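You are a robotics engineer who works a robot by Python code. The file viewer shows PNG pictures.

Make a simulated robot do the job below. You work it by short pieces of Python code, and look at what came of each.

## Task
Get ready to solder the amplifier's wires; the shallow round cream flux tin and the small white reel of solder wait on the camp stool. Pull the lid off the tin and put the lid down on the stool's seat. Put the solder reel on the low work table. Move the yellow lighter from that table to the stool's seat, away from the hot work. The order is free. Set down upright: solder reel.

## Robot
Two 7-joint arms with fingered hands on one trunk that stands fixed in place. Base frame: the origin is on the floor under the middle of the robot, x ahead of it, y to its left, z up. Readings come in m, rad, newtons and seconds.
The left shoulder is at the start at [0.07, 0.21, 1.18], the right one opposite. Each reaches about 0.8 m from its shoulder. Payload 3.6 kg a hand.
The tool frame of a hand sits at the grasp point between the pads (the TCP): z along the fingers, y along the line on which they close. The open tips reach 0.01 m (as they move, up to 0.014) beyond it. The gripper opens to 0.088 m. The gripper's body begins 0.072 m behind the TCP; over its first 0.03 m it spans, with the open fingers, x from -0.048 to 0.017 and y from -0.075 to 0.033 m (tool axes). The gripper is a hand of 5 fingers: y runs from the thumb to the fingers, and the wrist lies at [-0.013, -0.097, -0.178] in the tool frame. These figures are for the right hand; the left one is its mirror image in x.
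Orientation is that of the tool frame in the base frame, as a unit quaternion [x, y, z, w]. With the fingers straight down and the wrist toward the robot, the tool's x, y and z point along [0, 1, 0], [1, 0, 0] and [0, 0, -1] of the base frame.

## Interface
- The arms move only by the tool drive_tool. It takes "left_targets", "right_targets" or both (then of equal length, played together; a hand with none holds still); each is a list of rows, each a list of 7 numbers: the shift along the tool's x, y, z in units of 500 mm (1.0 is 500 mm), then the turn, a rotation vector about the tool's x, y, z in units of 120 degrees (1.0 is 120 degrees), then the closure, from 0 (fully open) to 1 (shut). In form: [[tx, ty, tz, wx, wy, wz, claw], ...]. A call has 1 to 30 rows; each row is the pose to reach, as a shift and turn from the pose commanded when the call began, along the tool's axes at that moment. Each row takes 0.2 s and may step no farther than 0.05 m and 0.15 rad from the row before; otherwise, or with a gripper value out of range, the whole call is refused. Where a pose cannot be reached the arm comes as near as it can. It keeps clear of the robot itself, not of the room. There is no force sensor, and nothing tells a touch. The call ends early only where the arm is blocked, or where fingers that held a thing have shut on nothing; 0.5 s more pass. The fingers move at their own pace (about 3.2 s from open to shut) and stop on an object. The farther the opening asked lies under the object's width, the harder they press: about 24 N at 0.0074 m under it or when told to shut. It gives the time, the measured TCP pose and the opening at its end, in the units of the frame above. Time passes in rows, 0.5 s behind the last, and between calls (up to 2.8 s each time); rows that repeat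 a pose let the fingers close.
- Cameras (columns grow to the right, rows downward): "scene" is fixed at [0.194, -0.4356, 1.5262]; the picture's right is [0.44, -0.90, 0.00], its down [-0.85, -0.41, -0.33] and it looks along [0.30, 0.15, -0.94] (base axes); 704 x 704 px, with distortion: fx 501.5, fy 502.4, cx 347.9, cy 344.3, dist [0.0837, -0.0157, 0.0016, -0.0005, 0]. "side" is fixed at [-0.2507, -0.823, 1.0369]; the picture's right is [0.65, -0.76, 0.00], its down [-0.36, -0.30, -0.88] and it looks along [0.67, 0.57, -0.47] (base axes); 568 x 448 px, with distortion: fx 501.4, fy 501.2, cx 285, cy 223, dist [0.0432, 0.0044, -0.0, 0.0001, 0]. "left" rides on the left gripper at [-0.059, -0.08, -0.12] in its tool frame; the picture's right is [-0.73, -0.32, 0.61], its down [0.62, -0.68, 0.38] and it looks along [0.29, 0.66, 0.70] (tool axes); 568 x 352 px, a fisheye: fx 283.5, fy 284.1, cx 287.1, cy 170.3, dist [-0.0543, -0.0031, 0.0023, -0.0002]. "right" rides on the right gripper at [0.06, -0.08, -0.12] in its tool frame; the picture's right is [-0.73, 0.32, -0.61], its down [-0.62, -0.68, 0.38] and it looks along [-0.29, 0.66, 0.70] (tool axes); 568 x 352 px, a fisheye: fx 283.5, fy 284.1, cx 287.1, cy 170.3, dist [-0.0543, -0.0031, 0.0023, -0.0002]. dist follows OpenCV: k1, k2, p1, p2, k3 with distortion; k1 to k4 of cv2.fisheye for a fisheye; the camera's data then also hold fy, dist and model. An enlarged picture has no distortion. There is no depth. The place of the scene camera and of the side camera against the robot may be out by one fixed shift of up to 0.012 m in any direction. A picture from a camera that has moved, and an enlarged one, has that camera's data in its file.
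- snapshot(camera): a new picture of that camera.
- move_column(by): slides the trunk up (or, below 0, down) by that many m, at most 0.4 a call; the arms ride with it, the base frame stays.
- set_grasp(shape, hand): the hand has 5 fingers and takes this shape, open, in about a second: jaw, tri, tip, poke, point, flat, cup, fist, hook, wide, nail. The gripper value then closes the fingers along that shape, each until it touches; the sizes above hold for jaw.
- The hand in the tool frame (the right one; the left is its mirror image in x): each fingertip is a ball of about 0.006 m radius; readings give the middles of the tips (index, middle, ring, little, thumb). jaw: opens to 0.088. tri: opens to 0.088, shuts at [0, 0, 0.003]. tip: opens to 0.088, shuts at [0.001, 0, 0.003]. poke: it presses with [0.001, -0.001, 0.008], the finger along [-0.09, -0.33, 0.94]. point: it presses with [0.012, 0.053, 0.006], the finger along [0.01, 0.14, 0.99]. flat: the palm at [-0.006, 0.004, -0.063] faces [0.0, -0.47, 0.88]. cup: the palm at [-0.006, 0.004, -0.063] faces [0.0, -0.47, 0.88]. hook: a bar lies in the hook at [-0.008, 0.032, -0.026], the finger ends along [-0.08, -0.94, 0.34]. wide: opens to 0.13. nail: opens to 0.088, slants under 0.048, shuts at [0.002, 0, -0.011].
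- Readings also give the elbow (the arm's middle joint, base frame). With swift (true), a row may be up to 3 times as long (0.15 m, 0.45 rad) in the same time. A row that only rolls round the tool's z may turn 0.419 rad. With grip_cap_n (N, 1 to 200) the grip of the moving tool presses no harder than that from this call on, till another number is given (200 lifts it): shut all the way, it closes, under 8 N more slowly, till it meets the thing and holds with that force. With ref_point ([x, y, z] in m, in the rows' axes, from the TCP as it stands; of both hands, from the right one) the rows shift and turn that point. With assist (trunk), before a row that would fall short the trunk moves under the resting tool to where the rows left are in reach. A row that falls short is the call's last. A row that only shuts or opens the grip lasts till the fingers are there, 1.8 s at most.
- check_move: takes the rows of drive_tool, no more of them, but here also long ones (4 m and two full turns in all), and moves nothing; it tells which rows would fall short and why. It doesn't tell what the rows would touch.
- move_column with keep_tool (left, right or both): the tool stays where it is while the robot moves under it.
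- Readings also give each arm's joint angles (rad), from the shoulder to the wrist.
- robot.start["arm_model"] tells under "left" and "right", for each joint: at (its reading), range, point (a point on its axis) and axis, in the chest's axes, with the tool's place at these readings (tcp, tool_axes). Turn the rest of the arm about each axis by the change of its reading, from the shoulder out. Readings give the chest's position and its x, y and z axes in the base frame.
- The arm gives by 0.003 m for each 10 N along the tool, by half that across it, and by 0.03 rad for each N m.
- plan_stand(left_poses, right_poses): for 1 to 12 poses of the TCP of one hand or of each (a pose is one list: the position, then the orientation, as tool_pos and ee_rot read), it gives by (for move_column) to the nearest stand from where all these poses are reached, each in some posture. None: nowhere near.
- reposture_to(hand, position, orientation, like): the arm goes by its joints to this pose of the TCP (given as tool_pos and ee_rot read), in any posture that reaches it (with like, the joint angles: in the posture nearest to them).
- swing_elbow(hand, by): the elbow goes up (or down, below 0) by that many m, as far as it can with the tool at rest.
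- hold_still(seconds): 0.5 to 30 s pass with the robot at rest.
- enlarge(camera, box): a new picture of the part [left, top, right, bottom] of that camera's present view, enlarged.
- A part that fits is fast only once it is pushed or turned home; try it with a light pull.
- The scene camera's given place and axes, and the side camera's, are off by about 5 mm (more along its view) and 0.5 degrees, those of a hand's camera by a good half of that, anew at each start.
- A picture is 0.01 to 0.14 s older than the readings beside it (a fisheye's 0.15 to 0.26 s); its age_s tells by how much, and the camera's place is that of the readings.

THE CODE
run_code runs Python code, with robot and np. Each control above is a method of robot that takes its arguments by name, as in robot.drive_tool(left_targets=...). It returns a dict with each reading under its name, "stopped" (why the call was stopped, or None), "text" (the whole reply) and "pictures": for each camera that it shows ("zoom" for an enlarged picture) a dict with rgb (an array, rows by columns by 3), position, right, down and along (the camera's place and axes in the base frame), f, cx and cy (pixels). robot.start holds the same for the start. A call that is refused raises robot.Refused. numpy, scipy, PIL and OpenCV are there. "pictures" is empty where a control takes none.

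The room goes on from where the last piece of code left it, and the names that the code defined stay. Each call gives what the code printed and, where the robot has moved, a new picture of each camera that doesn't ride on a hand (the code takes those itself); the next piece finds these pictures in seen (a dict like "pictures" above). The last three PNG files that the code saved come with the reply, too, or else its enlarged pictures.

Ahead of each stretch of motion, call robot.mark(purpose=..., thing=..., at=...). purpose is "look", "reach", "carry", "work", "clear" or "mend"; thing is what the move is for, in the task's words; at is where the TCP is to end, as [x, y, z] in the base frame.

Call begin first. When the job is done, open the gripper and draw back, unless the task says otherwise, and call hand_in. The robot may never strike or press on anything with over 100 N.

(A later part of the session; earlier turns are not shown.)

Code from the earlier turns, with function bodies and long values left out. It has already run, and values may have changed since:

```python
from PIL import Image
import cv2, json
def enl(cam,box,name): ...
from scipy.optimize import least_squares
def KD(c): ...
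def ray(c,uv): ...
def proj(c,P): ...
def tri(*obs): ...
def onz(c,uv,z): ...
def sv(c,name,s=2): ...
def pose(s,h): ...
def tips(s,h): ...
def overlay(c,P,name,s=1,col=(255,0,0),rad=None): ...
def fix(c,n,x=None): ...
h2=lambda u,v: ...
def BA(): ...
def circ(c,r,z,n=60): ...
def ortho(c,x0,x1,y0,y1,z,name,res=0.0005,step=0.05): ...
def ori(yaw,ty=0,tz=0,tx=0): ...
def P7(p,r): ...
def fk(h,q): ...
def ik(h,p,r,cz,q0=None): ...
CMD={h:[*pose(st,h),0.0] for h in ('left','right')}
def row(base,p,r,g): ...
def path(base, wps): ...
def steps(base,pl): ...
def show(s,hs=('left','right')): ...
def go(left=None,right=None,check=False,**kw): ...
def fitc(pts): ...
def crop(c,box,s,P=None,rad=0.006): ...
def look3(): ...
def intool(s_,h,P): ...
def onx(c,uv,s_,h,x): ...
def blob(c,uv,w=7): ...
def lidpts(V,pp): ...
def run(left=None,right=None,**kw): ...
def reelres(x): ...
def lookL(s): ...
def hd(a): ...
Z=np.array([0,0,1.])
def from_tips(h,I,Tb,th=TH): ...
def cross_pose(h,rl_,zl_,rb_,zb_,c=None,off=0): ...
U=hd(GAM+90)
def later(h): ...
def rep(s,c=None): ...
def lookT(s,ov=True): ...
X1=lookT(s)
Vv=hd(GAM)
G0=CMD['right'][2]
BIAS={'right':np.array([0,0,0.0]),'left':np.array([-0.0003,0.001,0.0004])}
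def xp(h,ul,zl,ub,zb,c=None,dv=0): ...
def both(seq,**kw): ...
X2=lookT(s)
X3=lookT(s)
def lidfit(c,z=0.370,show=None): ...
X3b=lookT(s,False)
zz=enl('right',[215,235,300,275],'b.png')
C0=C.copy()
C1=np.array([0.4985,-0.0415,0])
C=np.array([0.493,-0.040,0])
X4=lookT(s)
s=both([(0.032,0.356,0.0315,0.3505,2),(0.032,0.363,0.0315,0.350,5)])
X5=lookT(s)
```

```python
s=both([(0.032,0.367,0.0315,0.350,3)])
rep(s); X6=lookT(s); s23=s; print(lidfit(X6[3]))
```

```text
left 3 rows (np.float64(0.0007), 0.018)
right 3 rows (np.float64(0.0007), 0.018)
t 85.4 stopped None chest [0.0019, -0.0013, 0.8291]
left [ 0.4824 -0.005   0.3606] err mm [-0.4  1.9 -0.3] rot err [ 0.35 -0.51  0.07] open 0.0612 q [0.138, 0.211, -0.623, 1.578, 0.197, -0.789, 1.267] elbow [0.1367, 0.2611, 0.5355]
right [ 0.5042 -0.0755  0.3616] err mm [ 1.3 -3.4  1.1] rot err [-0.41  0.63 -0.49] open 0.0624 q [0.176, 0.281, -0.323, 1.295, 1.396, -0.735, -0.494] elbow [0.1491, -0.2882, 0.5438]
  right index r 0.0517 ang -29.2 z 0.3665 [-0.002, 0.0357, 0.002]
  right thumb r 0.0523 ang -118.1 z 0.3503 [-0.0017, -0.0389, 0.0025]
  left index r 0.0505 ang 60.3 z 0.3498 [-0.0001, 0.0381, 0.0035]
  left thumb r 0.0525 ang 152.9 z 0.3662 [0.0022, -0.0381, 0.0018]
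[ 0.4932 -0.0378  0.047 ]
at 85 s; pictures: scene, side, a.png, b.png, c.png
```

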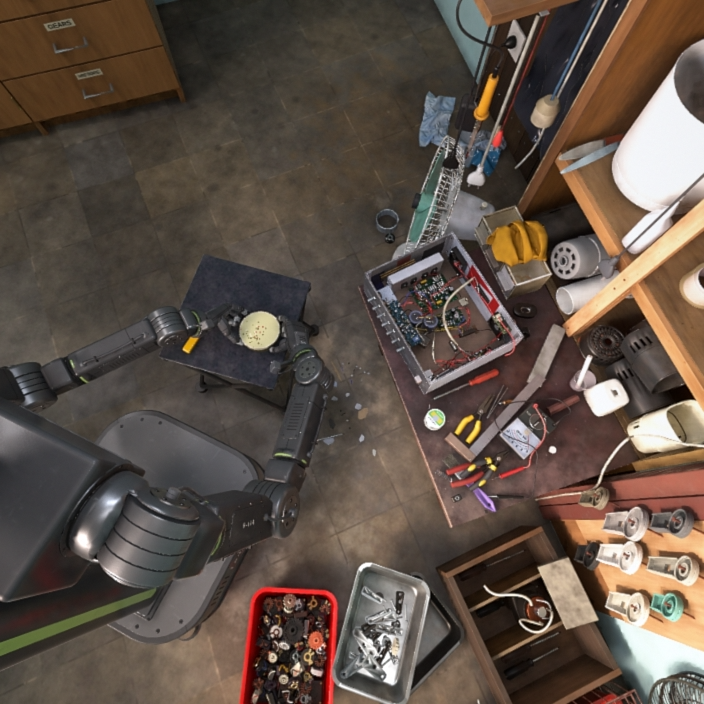

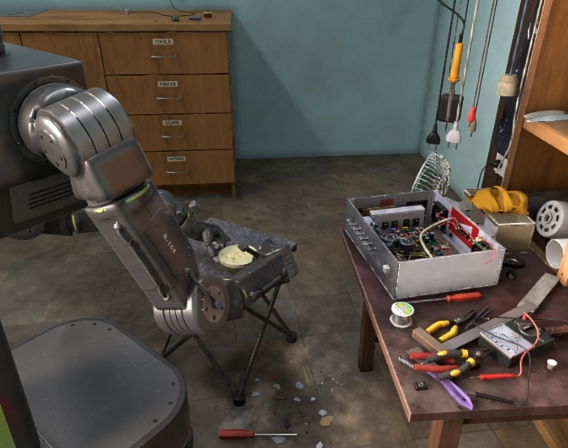

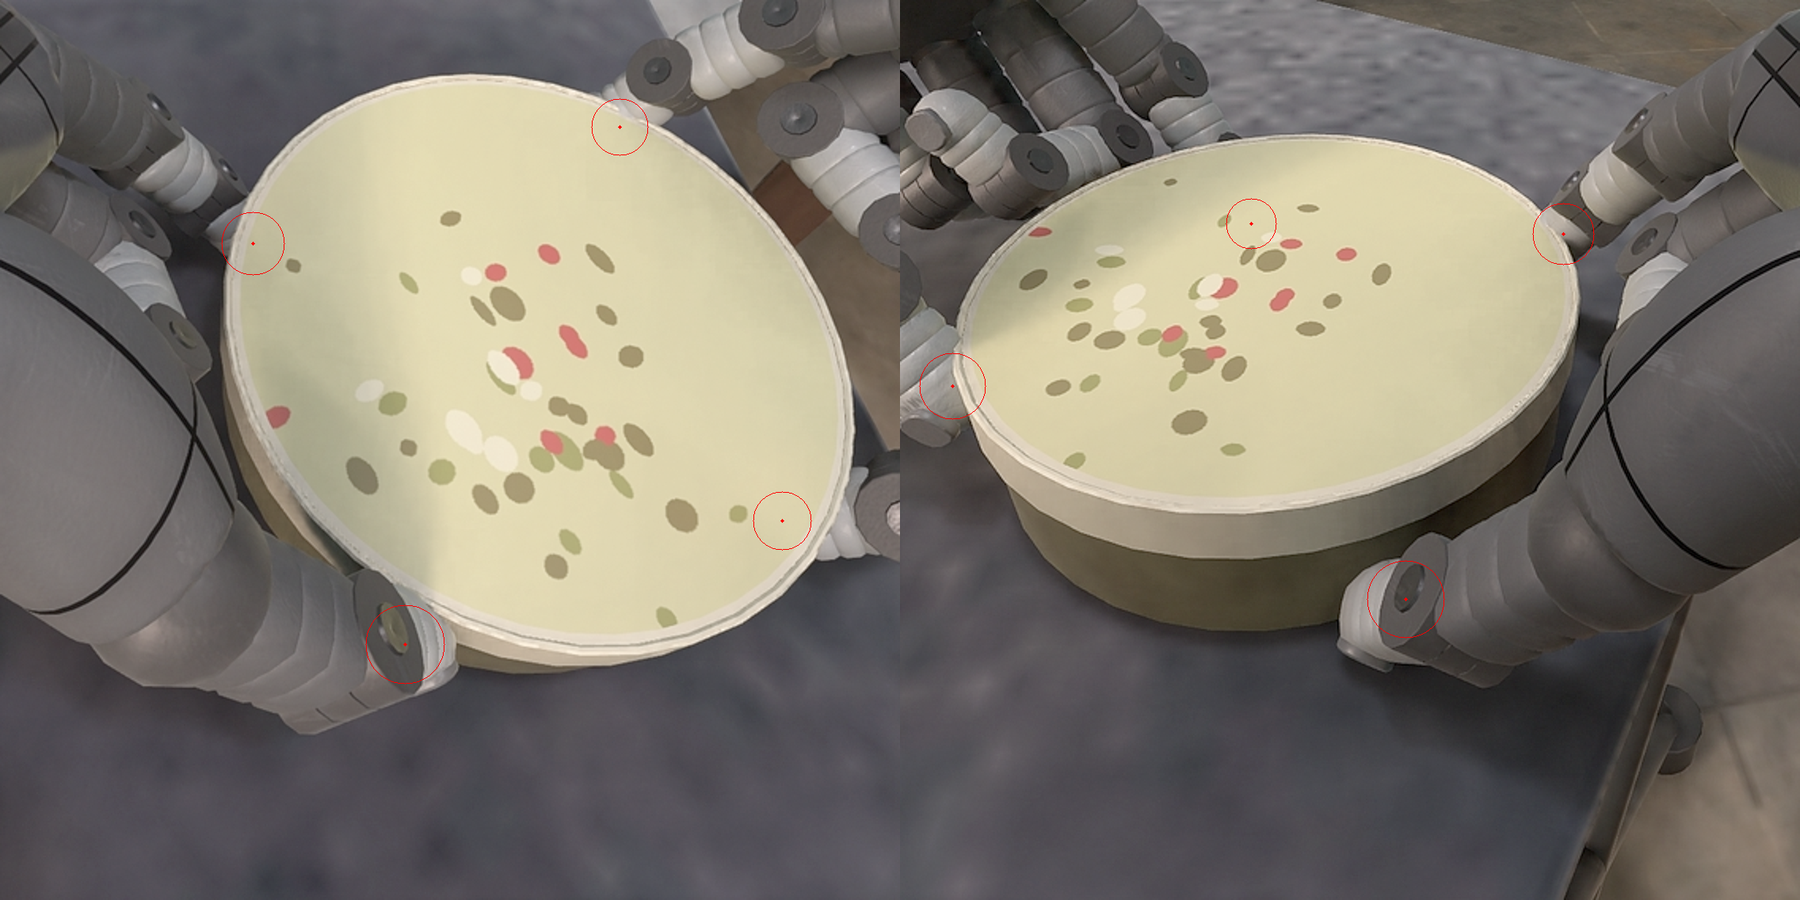

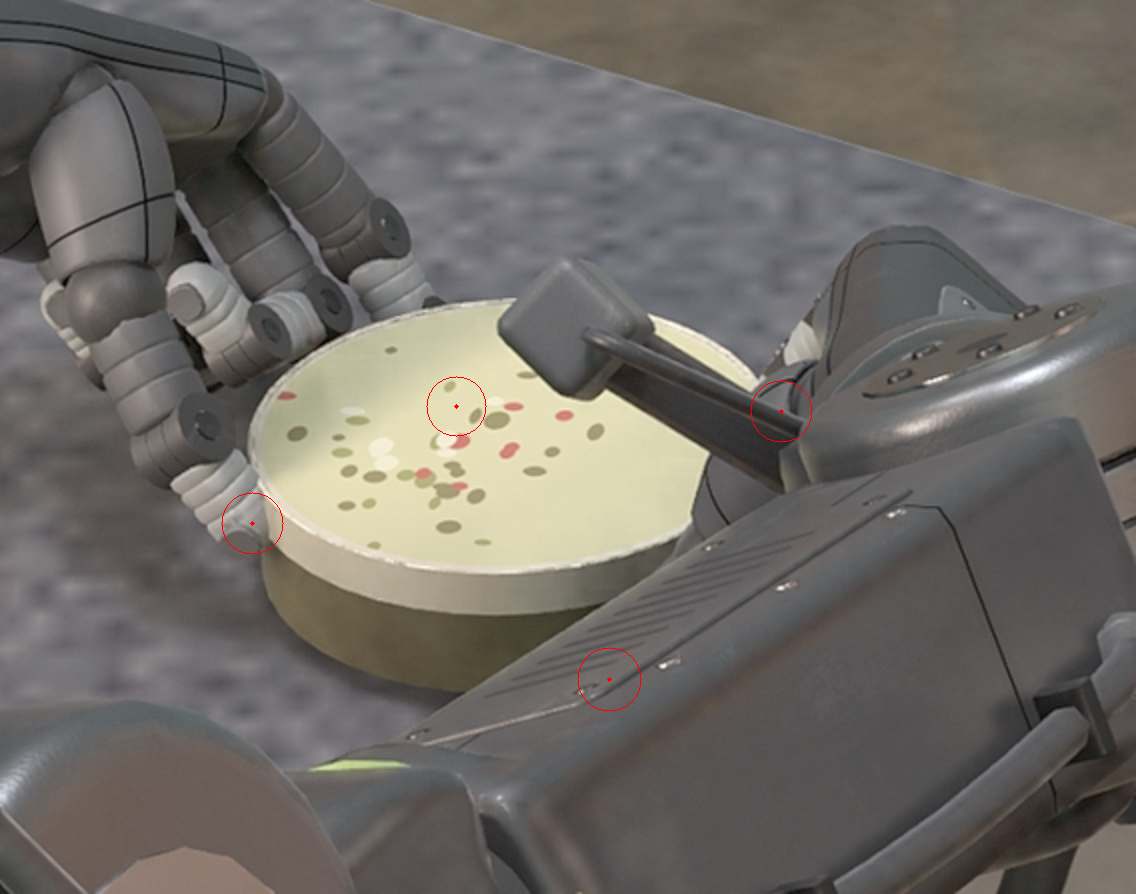

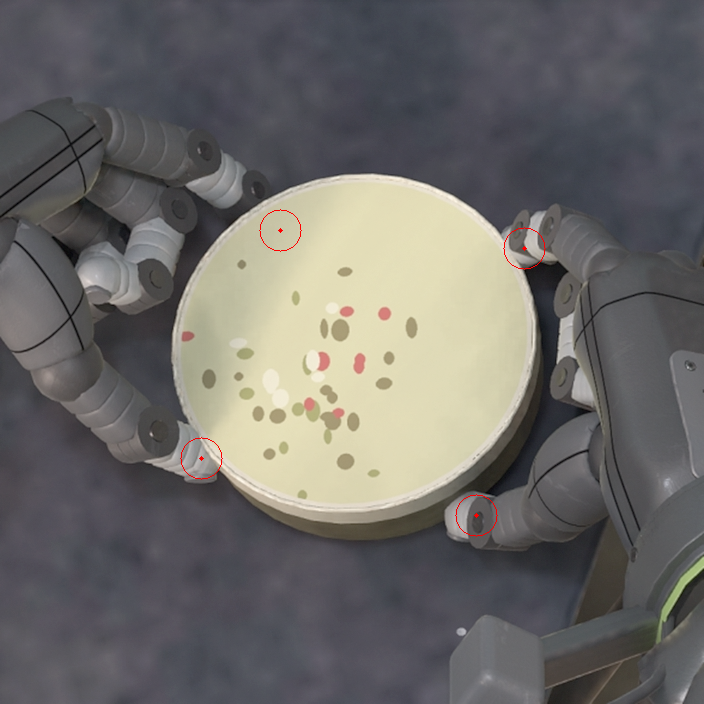

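```python
def yp(h,L_,B_,c=None,g=None):
    c=C if c is None else c; sg=1 if h=='right' else -1
    Ld=c+sg*(L_[1]*Vv-L_[0]*U)+L_[2]*Z+BIAS[h]; Bd=c+sg*(-B_[1]*Vv-B_[0]*U)+B_[2]*Z+BIAS[h]
    p,r,g2=from_tips(h,Ld,Bd) if h=='right' else from_tips(h,Bd,Ld)
    return p,r,(g2 if g is None else g)
def both2(seq,**kw): return run(**{h:[(*yp(h,a[0],a[1],**(a[3] if len(a)>3 else {})),a[2]) for a in seq] for h in ('left','right')},**kw)
robot.mark(purpose='mend',thing='flux tin',at=[float(v) for v in yp('right',(0.031,0.0375,0.359),(0.026,0.0315,0.3535))[0]])
s=both2([((0.034,0.037,0.3605),(0.0385,0.037,0.3545),3,dict(g=G0)),((0.031,0.0375,0.359),(0.026,0.0315,0.3535),4)],grip_cap_n=30)
print(CMD['right'][2]); rep(s); X7=lookT(s); s24=s; print(lidfit(X7[3]))
```

```text
left 7 rows (np.float64(0.0036), 0.055)
right 7 rows (np.float64(0.0036), 0.055)
t 87.6 stopped None chest [0.0017, -0.0013, 0.8294]
left [ 0.4807 -0.0049  0.3603] err mm [-0.1  6.1  1.6] rot err [ 0.11 -0.19  1.03] open 0.057 q [0.138, 0.262, -0.703, 1.576, 0.073, -0.653, 1.328] elbow [0.1326, 0.2706, 0.5343]
right [ 0.5062 -0.0724  0.3602] err mm [ 1.3 -4.4  1.9] rot err [-0.28  0.1   0.3 ] open 0.0605 q [0.206, 0.298, -0.375, 1.328, 1.203, -0.747, -0.178] elbow [0.1564, -0.2901, 0.5464]
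0.34577166679920535
  right index r 0.0535 ang -26.4 z 0.3601 [-0.002, 0.0357, 0.002]
  right thumb r 0.0496 ang -117.9 z 0.3537 [-0.004, -0.0385, 0.0012]
  left index r 0.0509 ang 61.2 z 0.3544 [0.0018, 0.0384, 0.0024]
  left thumb r 0.0514 ang 150.3 z 0.3610 [0.0005, -0.0337, 0.0021]
[ 0.4953 -0.0395  0.047 ]
at 88 s; pictures: scene, side, a.png, b.png, c.png
```

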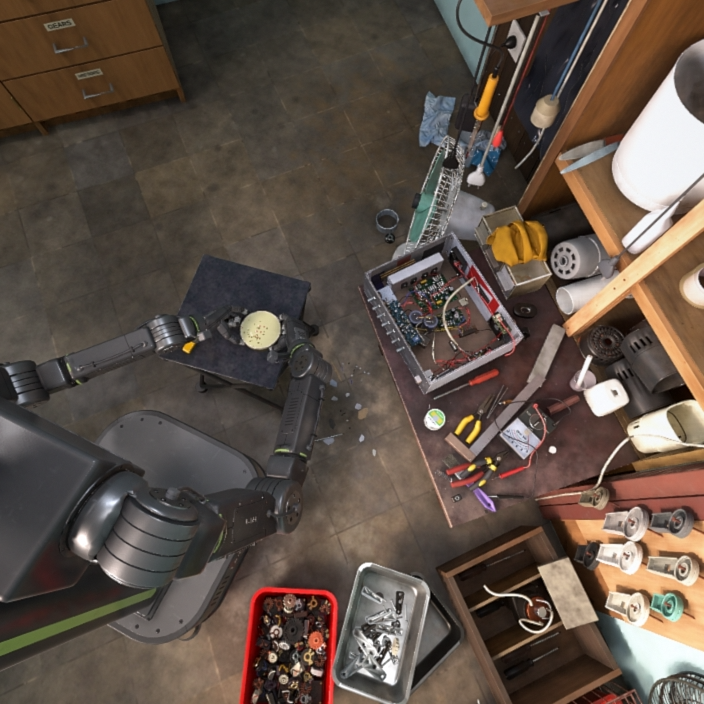

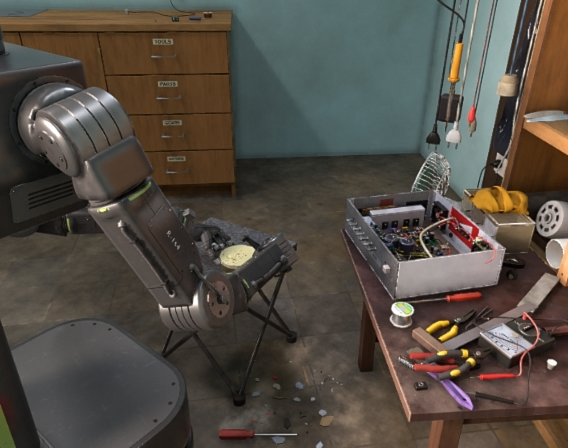

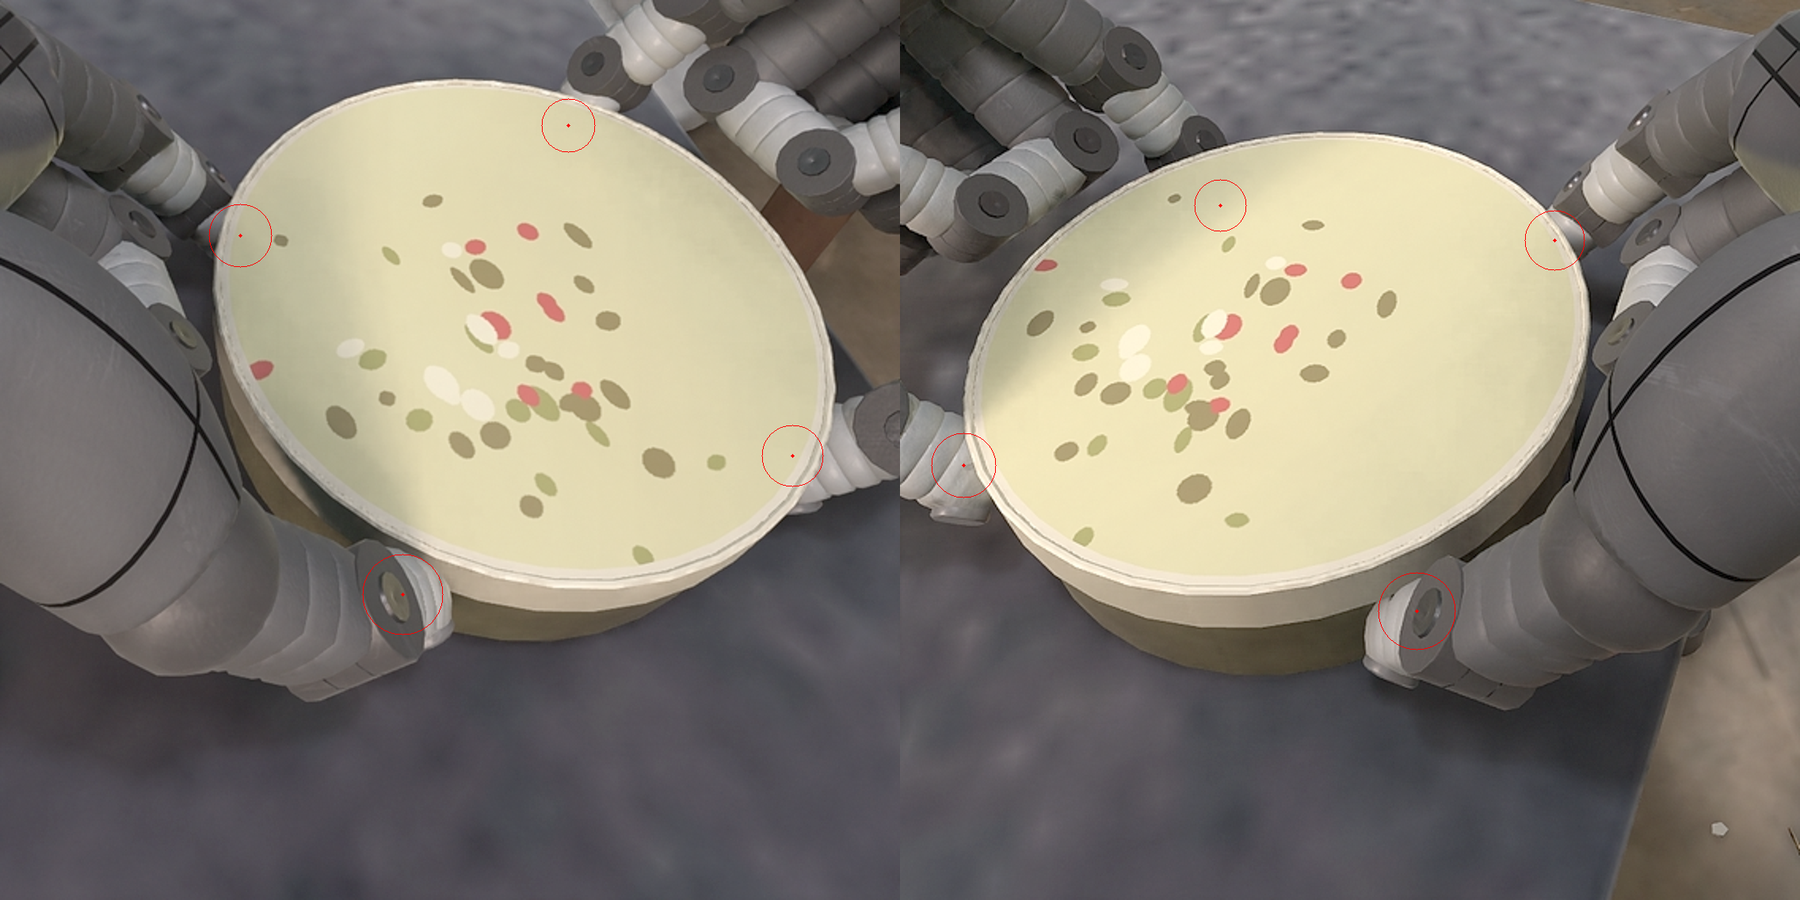

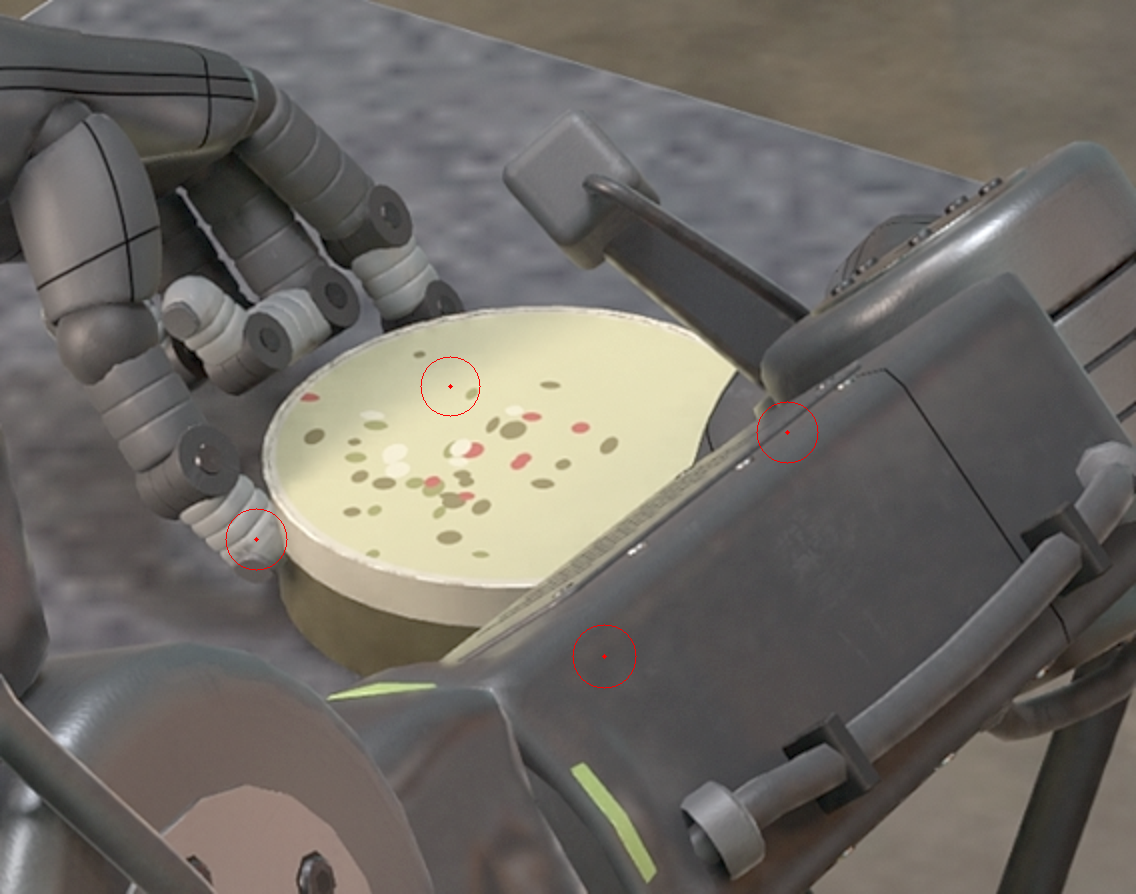

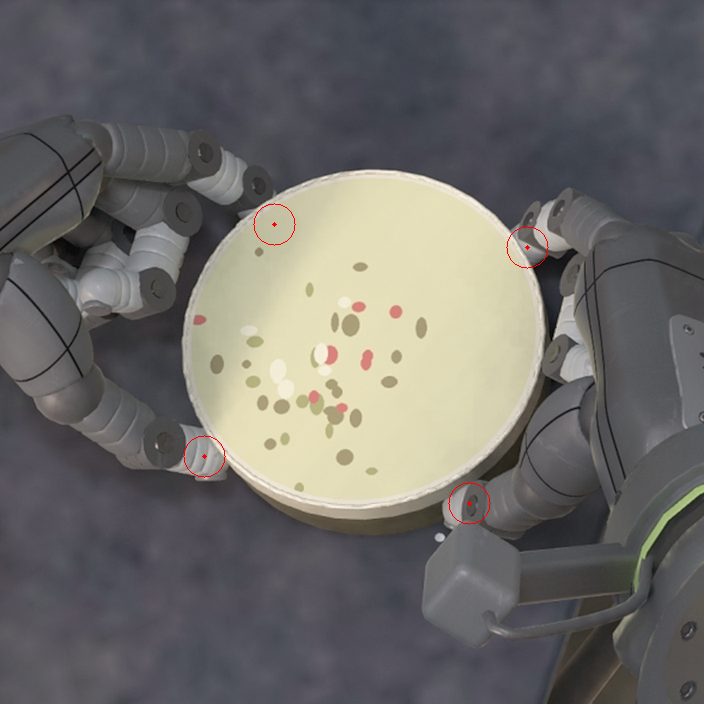

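```python
G1=CMD['right'][2]
robot.mark(purpose='work',thing='lid of the flux tin',at=[float(v) for v in yp('right',(0.0275,0.036,0.367),(0.025,0.0315,0.3525))[0]])
s=both2([((0.0275,0.037,0.3595),(0.025,0.032,0.353),2,dict(g=G1)),((0.0275,0.036,0.367),(0.025,0.0315,0.3525),5,dict(g=G1))])
rep(s); X8=lookT(s); s25=s; print(lidfit(X8[3]))
```

```text
left 7 rows (np.float64(0.0015), 0.024)
right 7 rows (np.float64(0.0015), 0.024)
t 89.6 stopped None chest [0.0017, -0.0013, 0.8294]
left [ 0.4833 -0.0065  0.3636] err mm [0.9 6.3 1.4] rot err [ 0.55 -0.69  0.76] open 0.058 q [0.178, 0.253, -0.696, 1.576, 0.185, -0.768, 1.332] elbow [0.1473, 0.2669, 0.5375]
right [ 0.5052 -0.0742  0.3623] err mm [ 1.9 -8.   0.5] rot err [-0.42  0.6   0.38] open 0.0645 q [0.175, 0.29, -0.342, 1.319, 1.353, -0.71, -0.419] elbow [0.1488, -0.2899, 0.5434]
  right index r 0.0534 ang -27.3 z 0.3646 [-0.0038, 0.0363, 0.0033]
  right thumb r 0.0529 ang -120.0 z 0.3513 [-0.0021, -0.0417, 0.0019]
  left index r 0.0475 ang 59.5 z 0.3555 [-0.0012, 0.0354, 0.0026]
  left thumb r 0.0504 ang 152.4 z 0.3677 [0.0023, -0.0365, 0.0021]
[ 0.4939 -0.0405  0.0482]
at 90 s; pictures: scene, side, a.png, b.png, c.png
```

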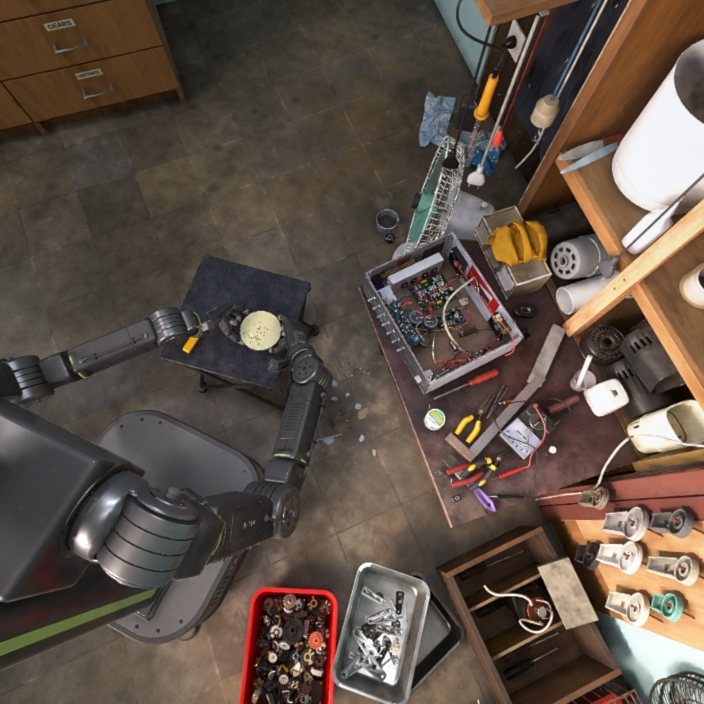

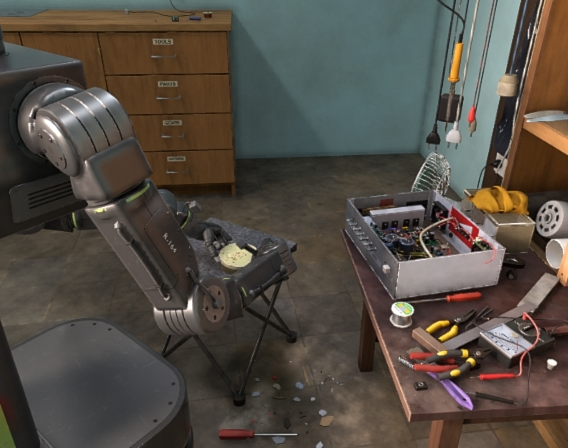

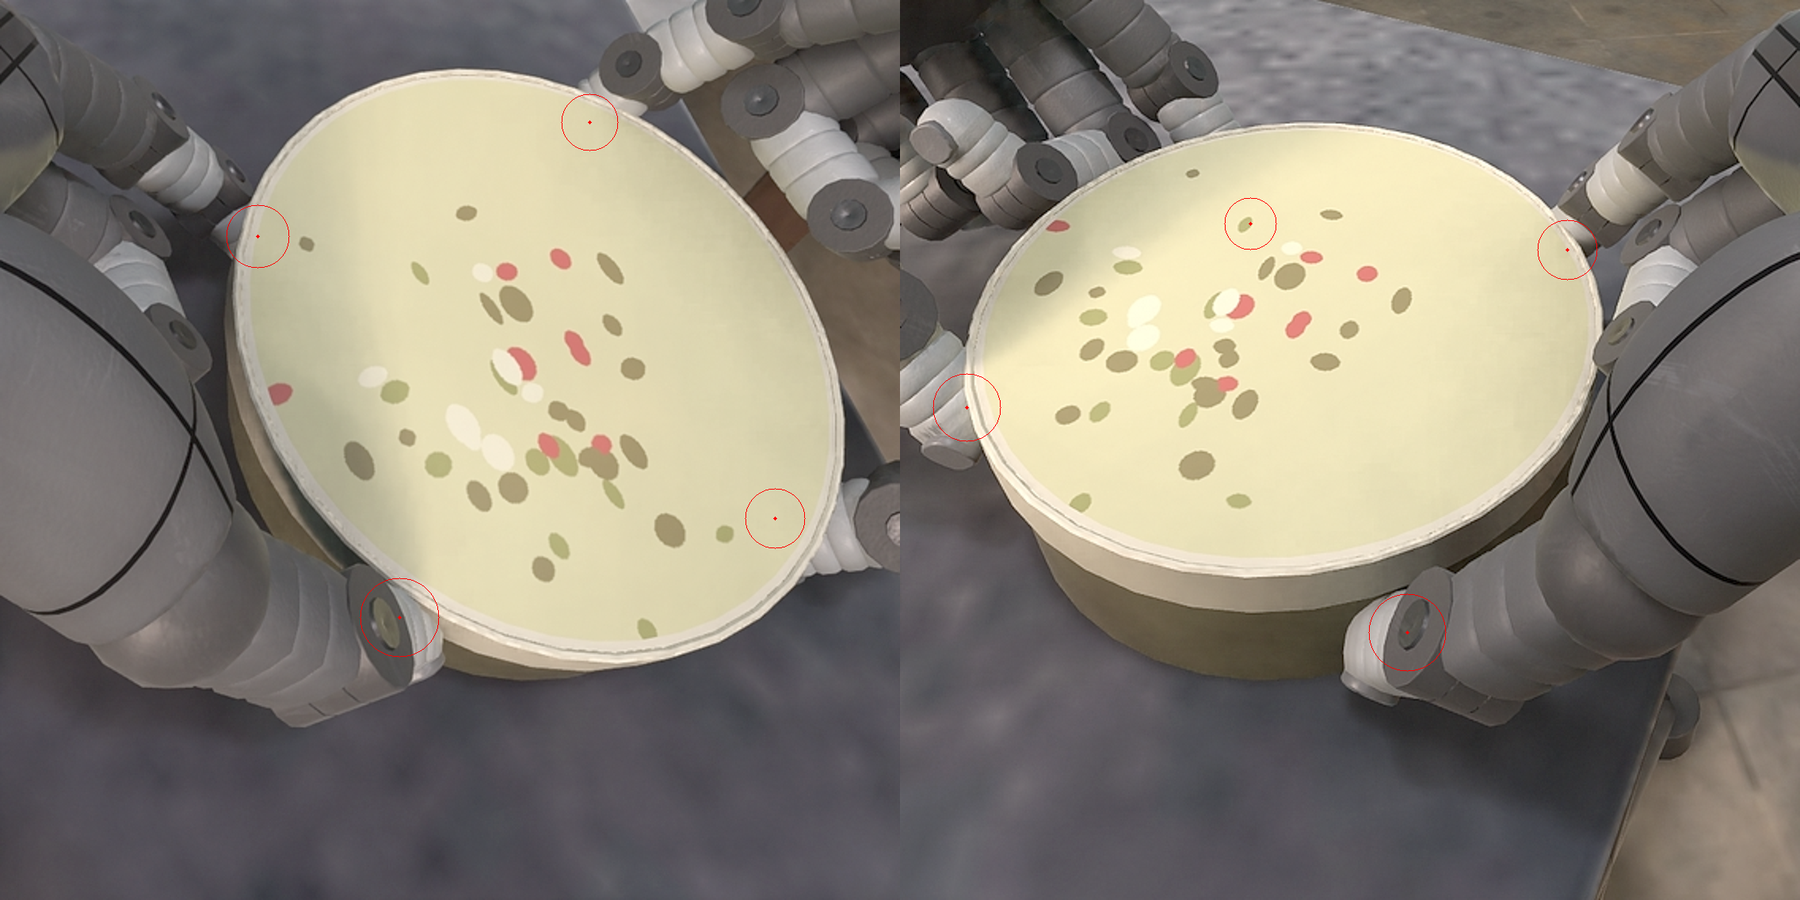

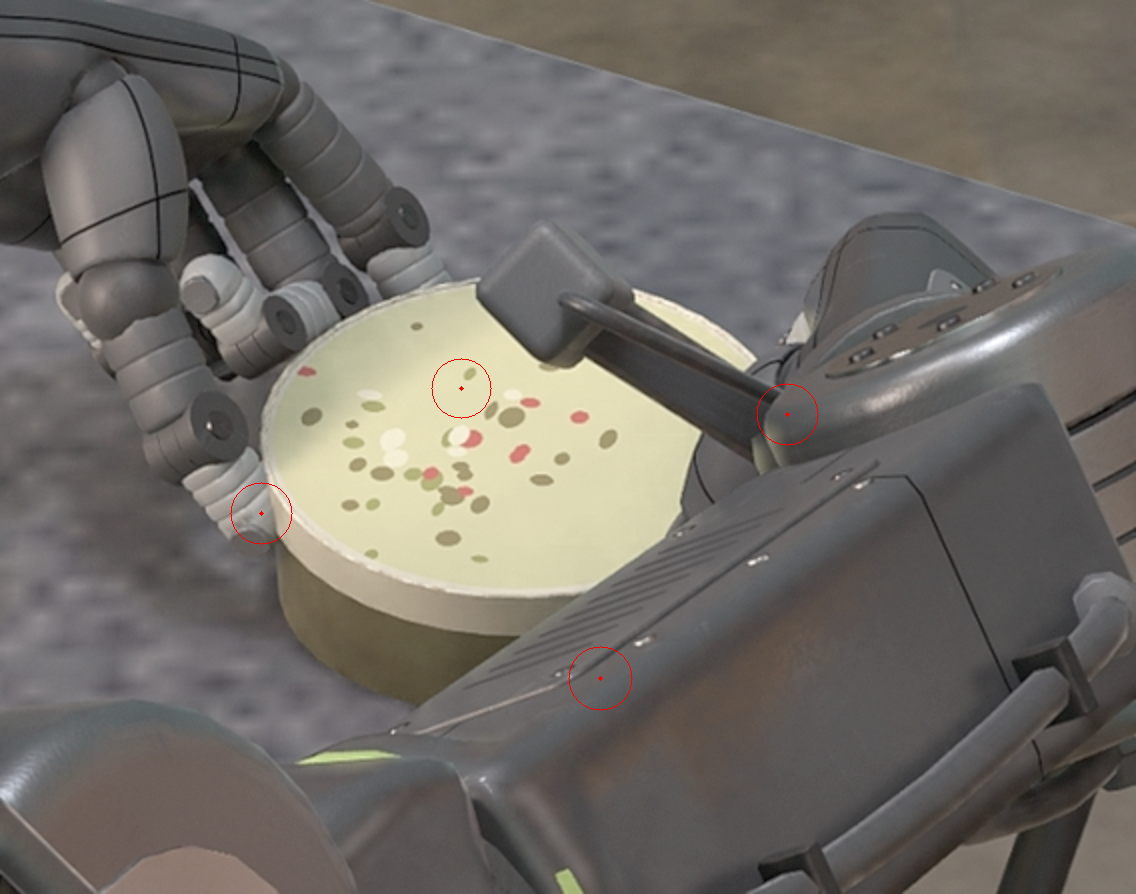

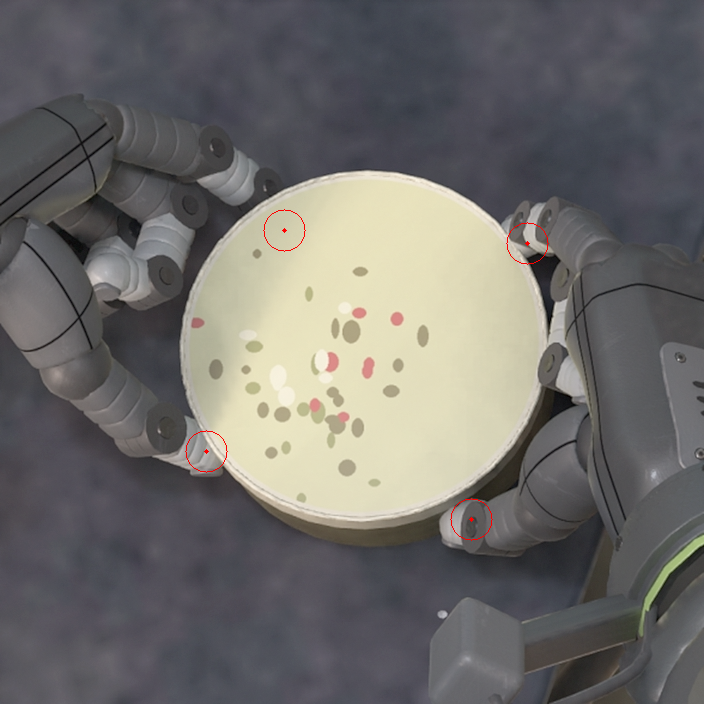

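```python
def spots(X,pp): return np.array([tri((fix(X[3],'scene'),a_),(fix(X[2],'side'),h2(*b_)))[0] for a_,b_ in pp])
S8=spots(X8,[((257,253.5),(417,326)),((197,322.5),(306,371)),((216,369),(312,416)),((347,467.5),(448,538)),((423,335.5),(608,439)),((374.5,482.5),(480,559))])
S7=spots(X7,[((259,252),(419,354)),((199,320),(310,397)),((217,364),(314,436.5)),((345,457),(449,537)),((421,327.5),(609,445)),((371.5,471),(481,554))])
print(S7,S8,sep='\n')
def plane(S): 
    k=np.linalg.lstsq(np.c_[S[:,:2]-C[:2],np.ones(len(S))],S[:,2],rcond=None)[0]; return [round(float(k[2]+0.049*(k[:2]@hd(a)[:2])),4) for a in (-27,62,153,-118)]
print('lid top at RI, LI, LT, RT',plane(S7),plane(S8))
e1=enl('left',[270,215,360,320],'a.png'); Image.fromarray(crop(e1,(0,0,568,568),2)).save('a.png')
e2=enl('right',[175,215,275,310],'b.png'); Image.fromarray(crop(e2,(0,0,568,568),2)).save('b.png')
Image.fromarray(np.hstack([crop(X7[2],(100,130,330,370),4),crop(X8[2],(100,130,330,370),4)])).save('c.png')
```

```text
[[ 0.5042 -0.0017  0.3704]
 [ 0.4797  0.003   0.3704]
 [ 0.4707 -0.0076  0.3701]
 [ 0.4627 -0.0519  0.3699]
 [ 0.5044 -0.0523  0.37  ]
 [ 0.4624 -0.0604  0.3699]]
[[ 0.5012 -0.0047  0.3793]
 [ 0.4767  0.0001  0.3788]
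 [ 0.4677 -0.0108  0.3774]
 [ 0.4598 -0.0547  0.3723]
 [ 0.5016 -0.0551  0.3738]
 [ 0.4595 -0.0632  0.3714]]
lid top at RI, LI, LT, RT [0.3701, 0.3705, 0.3701, 0.3697] [0.3744, 0.3807, 0.3759, 0.3696]
at 90 s; pictures: a.png, b.png, c.png
```

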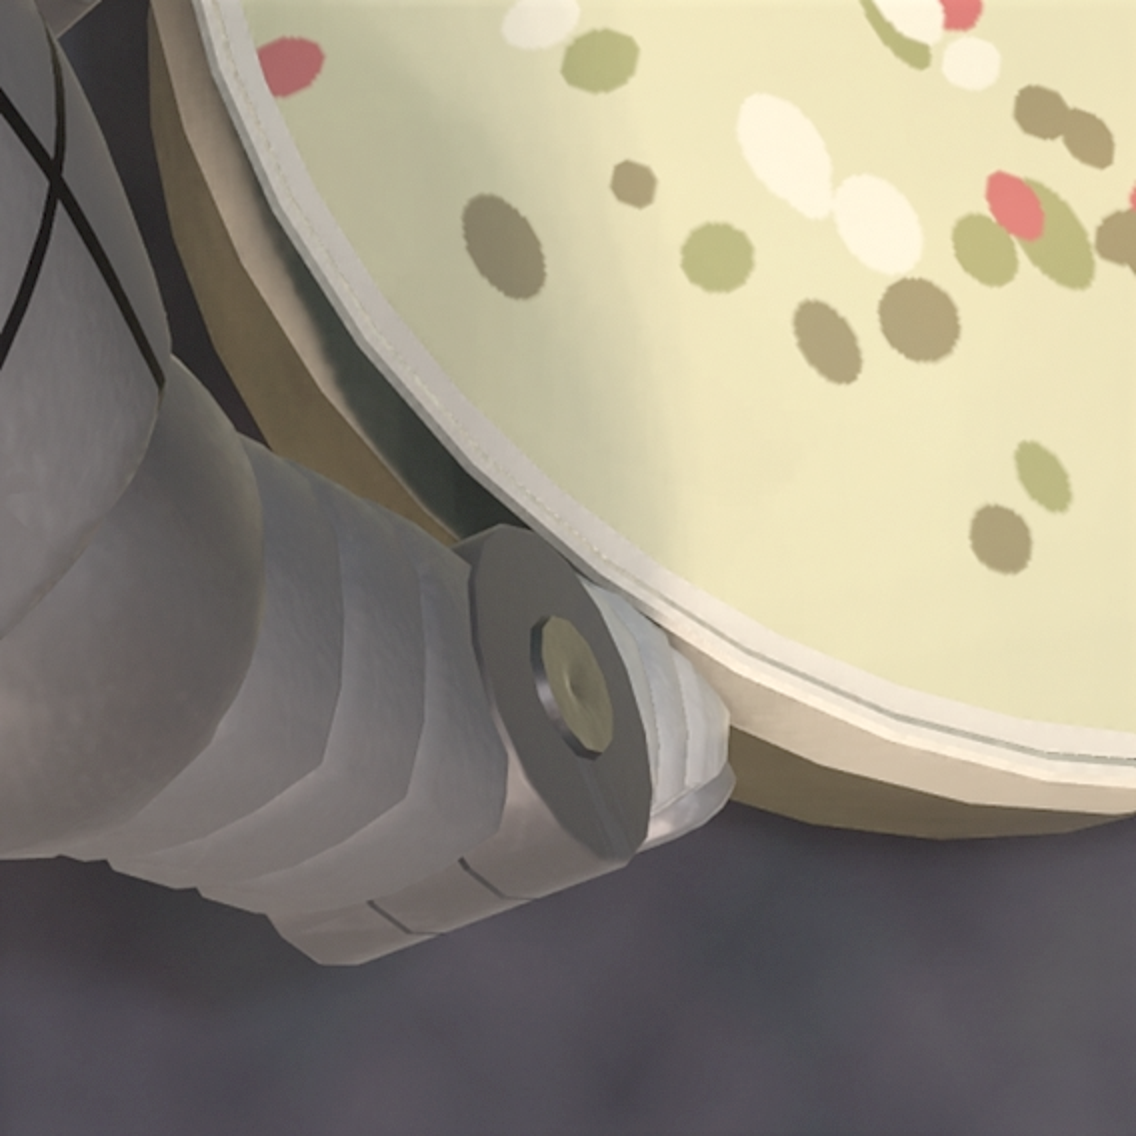

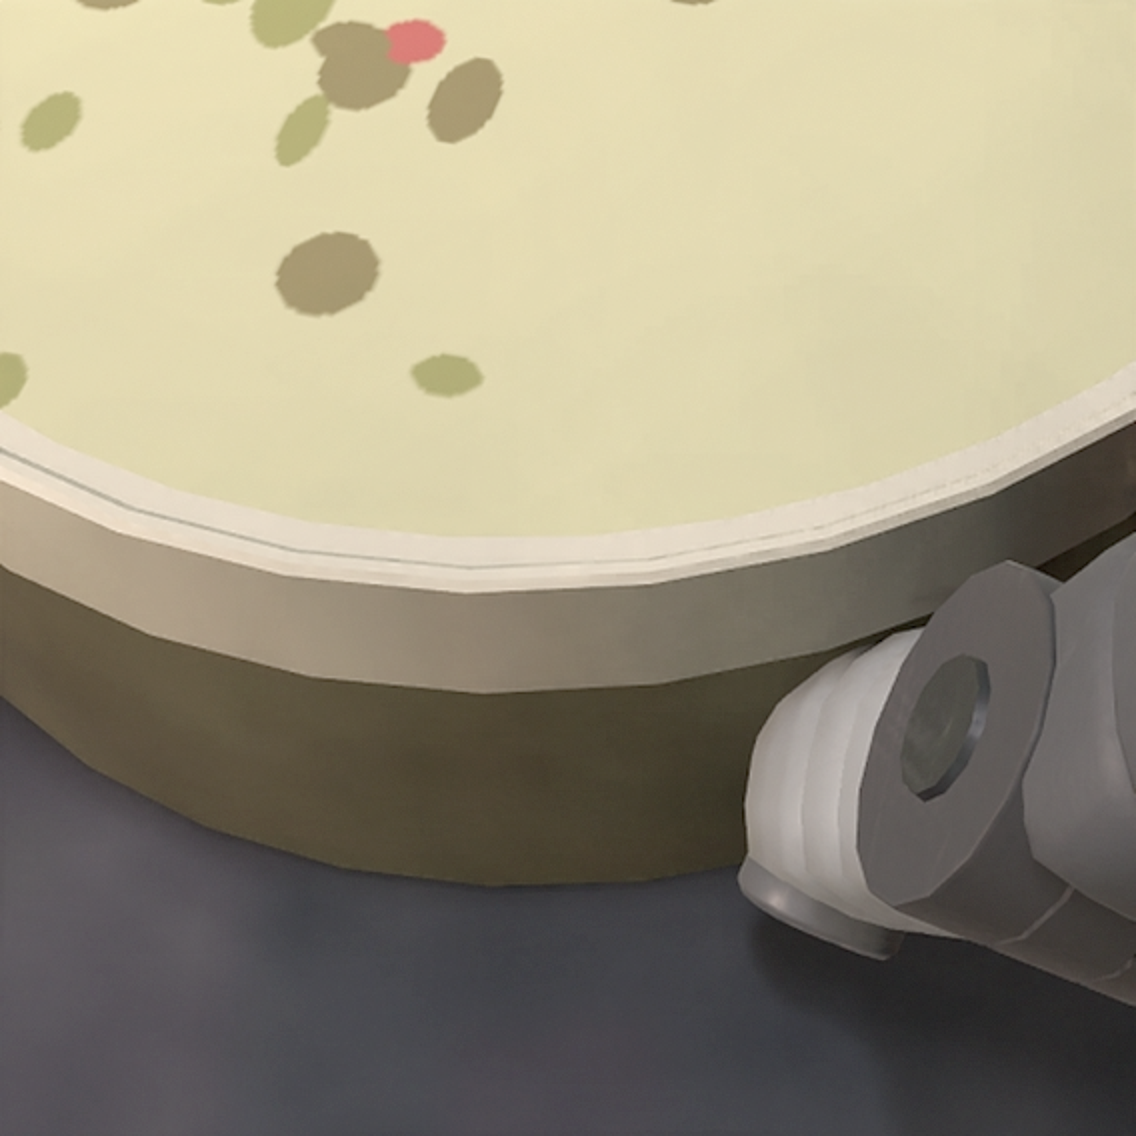

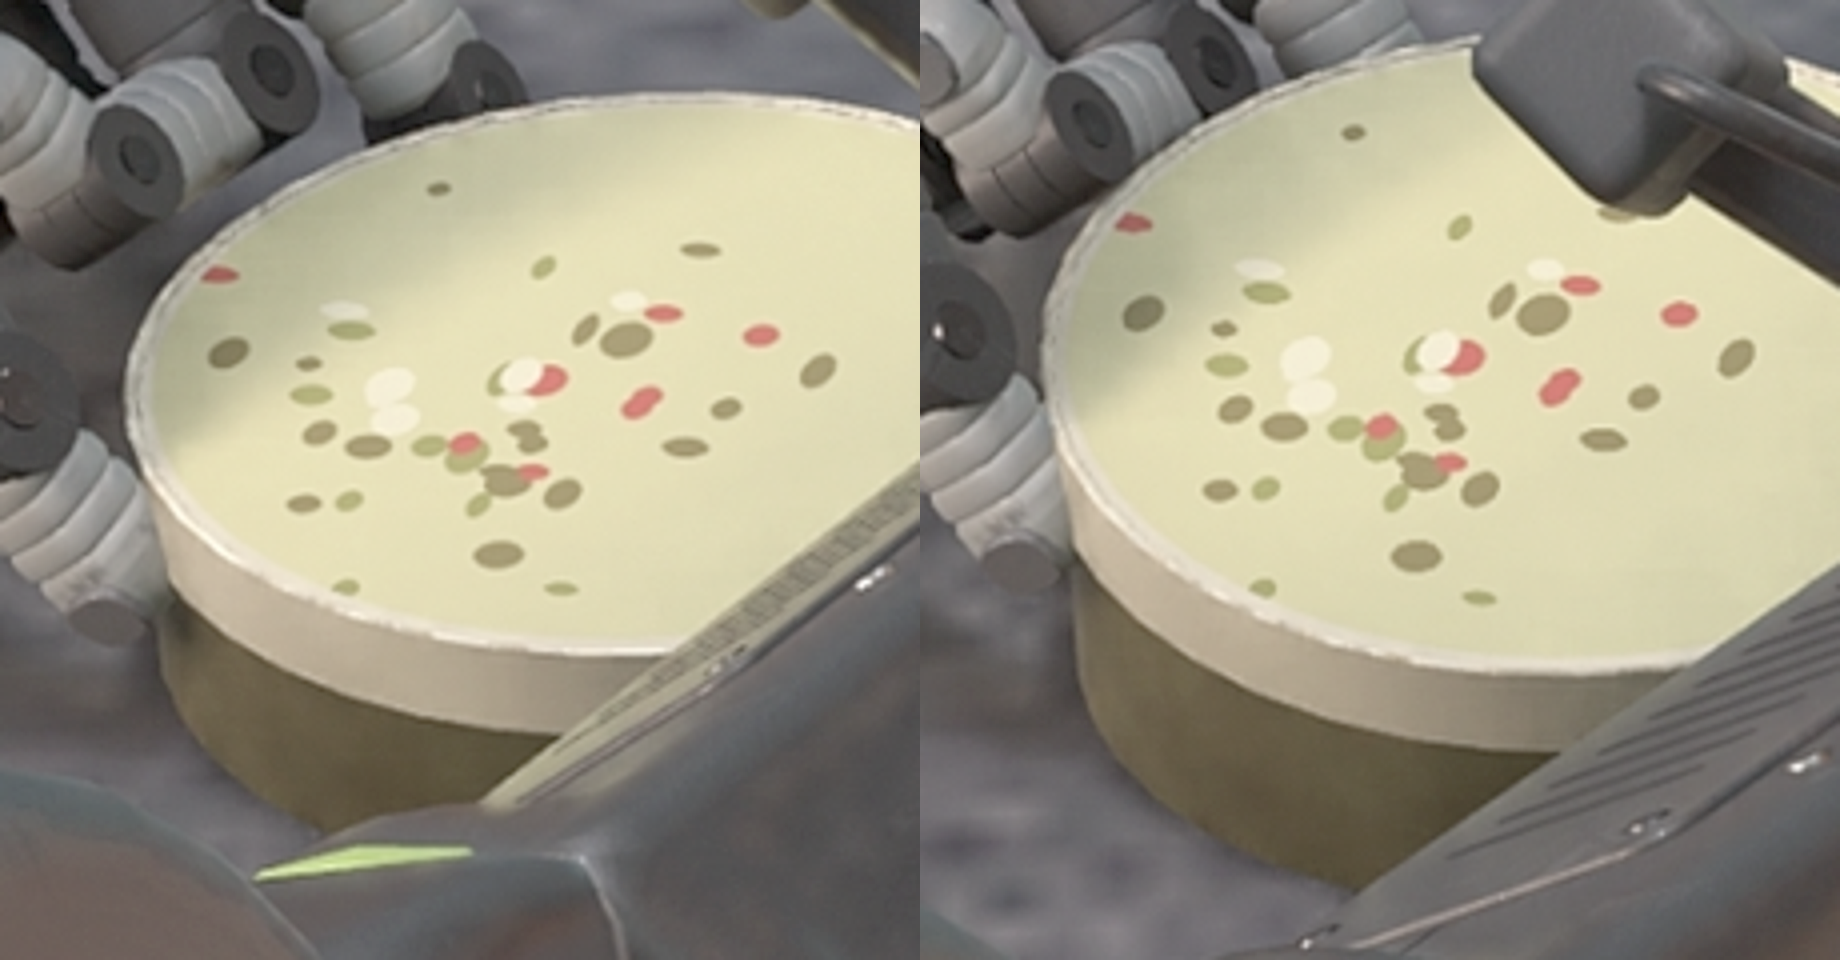

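```python
Cl=np.array([0.4935,-0.041,0])
def seq2(L_,R_,**kw): return run(left=[(*yp('left',a[0],a[1],c=a[3] if len(a)>3 else Cl,g=G1),a[2]) for a in L_],right=[(*yp('right',a[0],a[1],c=a[3] if len(a)>3 else Cl,g=G1),a[2]) for a in R_],**kw)
robot.mark(purpose='work',thing='lid of the flux tin',at=[float(v) for v in yp('right',(0.033,0.0362,0.368),(0.050,0.031,0.365),c=Cl)[0]])
common=[((0.032,0.036,0.368),(0.040,0.031,0.353),4),((0.033,0.0362,0.368),(0.050,0.030,0.356),2)]
s=seq2(common+[((0.033,0.0362,0.368),(0.050,0.031,0.375),3)],common+[((0.033,0.0362,0.368),(0.050,0.031,0.3645),3)])
rep(s,Cl); X9=lookT(s); s26=s; print(lidfit(X9[3]))
```

```text
left 9 rows (np.float64(0.0043), 0.091)
right 9 rows (np.float64(0.0035), 0.07)
t 92.0 stopped None chest [0.0015, -0.0014, 0.8291]
left [ 0.4764 -0.0022  0.376 ] err mm [-0.3 -2.3  2. ] rot err [-0.35  0.3  -0.17] open 0.056 q [0.0, 0.147, -0.698, 1.648, -0.611, -0.77, 1.808] elbow [0.0922, 0.2372, 0.524]
right [ 0.512  -0.082   0.3713] err mm [ 2.3 -0.7  3. ] rot err [-0.15 -0.34 -0.04] open 0.0531 q [0.419, 0.314, -0.44, 1.084, 1.436, -1.03, -0.492] elbow [0.2157, -0.2923, 0.5724]
  right index r 0.0491 ang -24.5 z 0.3703 [0.0008, 0.0331, 0.0044]
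  right thumb r 0.0572 ang -98.5 z 0.3671 [-0.0008, -0.0313, 0.0027]
  left index r 0.0575 ang 76.5 z 0.3766 [0.0005, 0.0349, 0.0031]
  left thumb r 0.0479 ang 156.8 z 0.3719 [-0.0013, -0.0336, 0.0025]
[ 0.4899 -0.0407  0.0451]
at 92 s; pictures: scene, side, a.png, b.png, c.png
```

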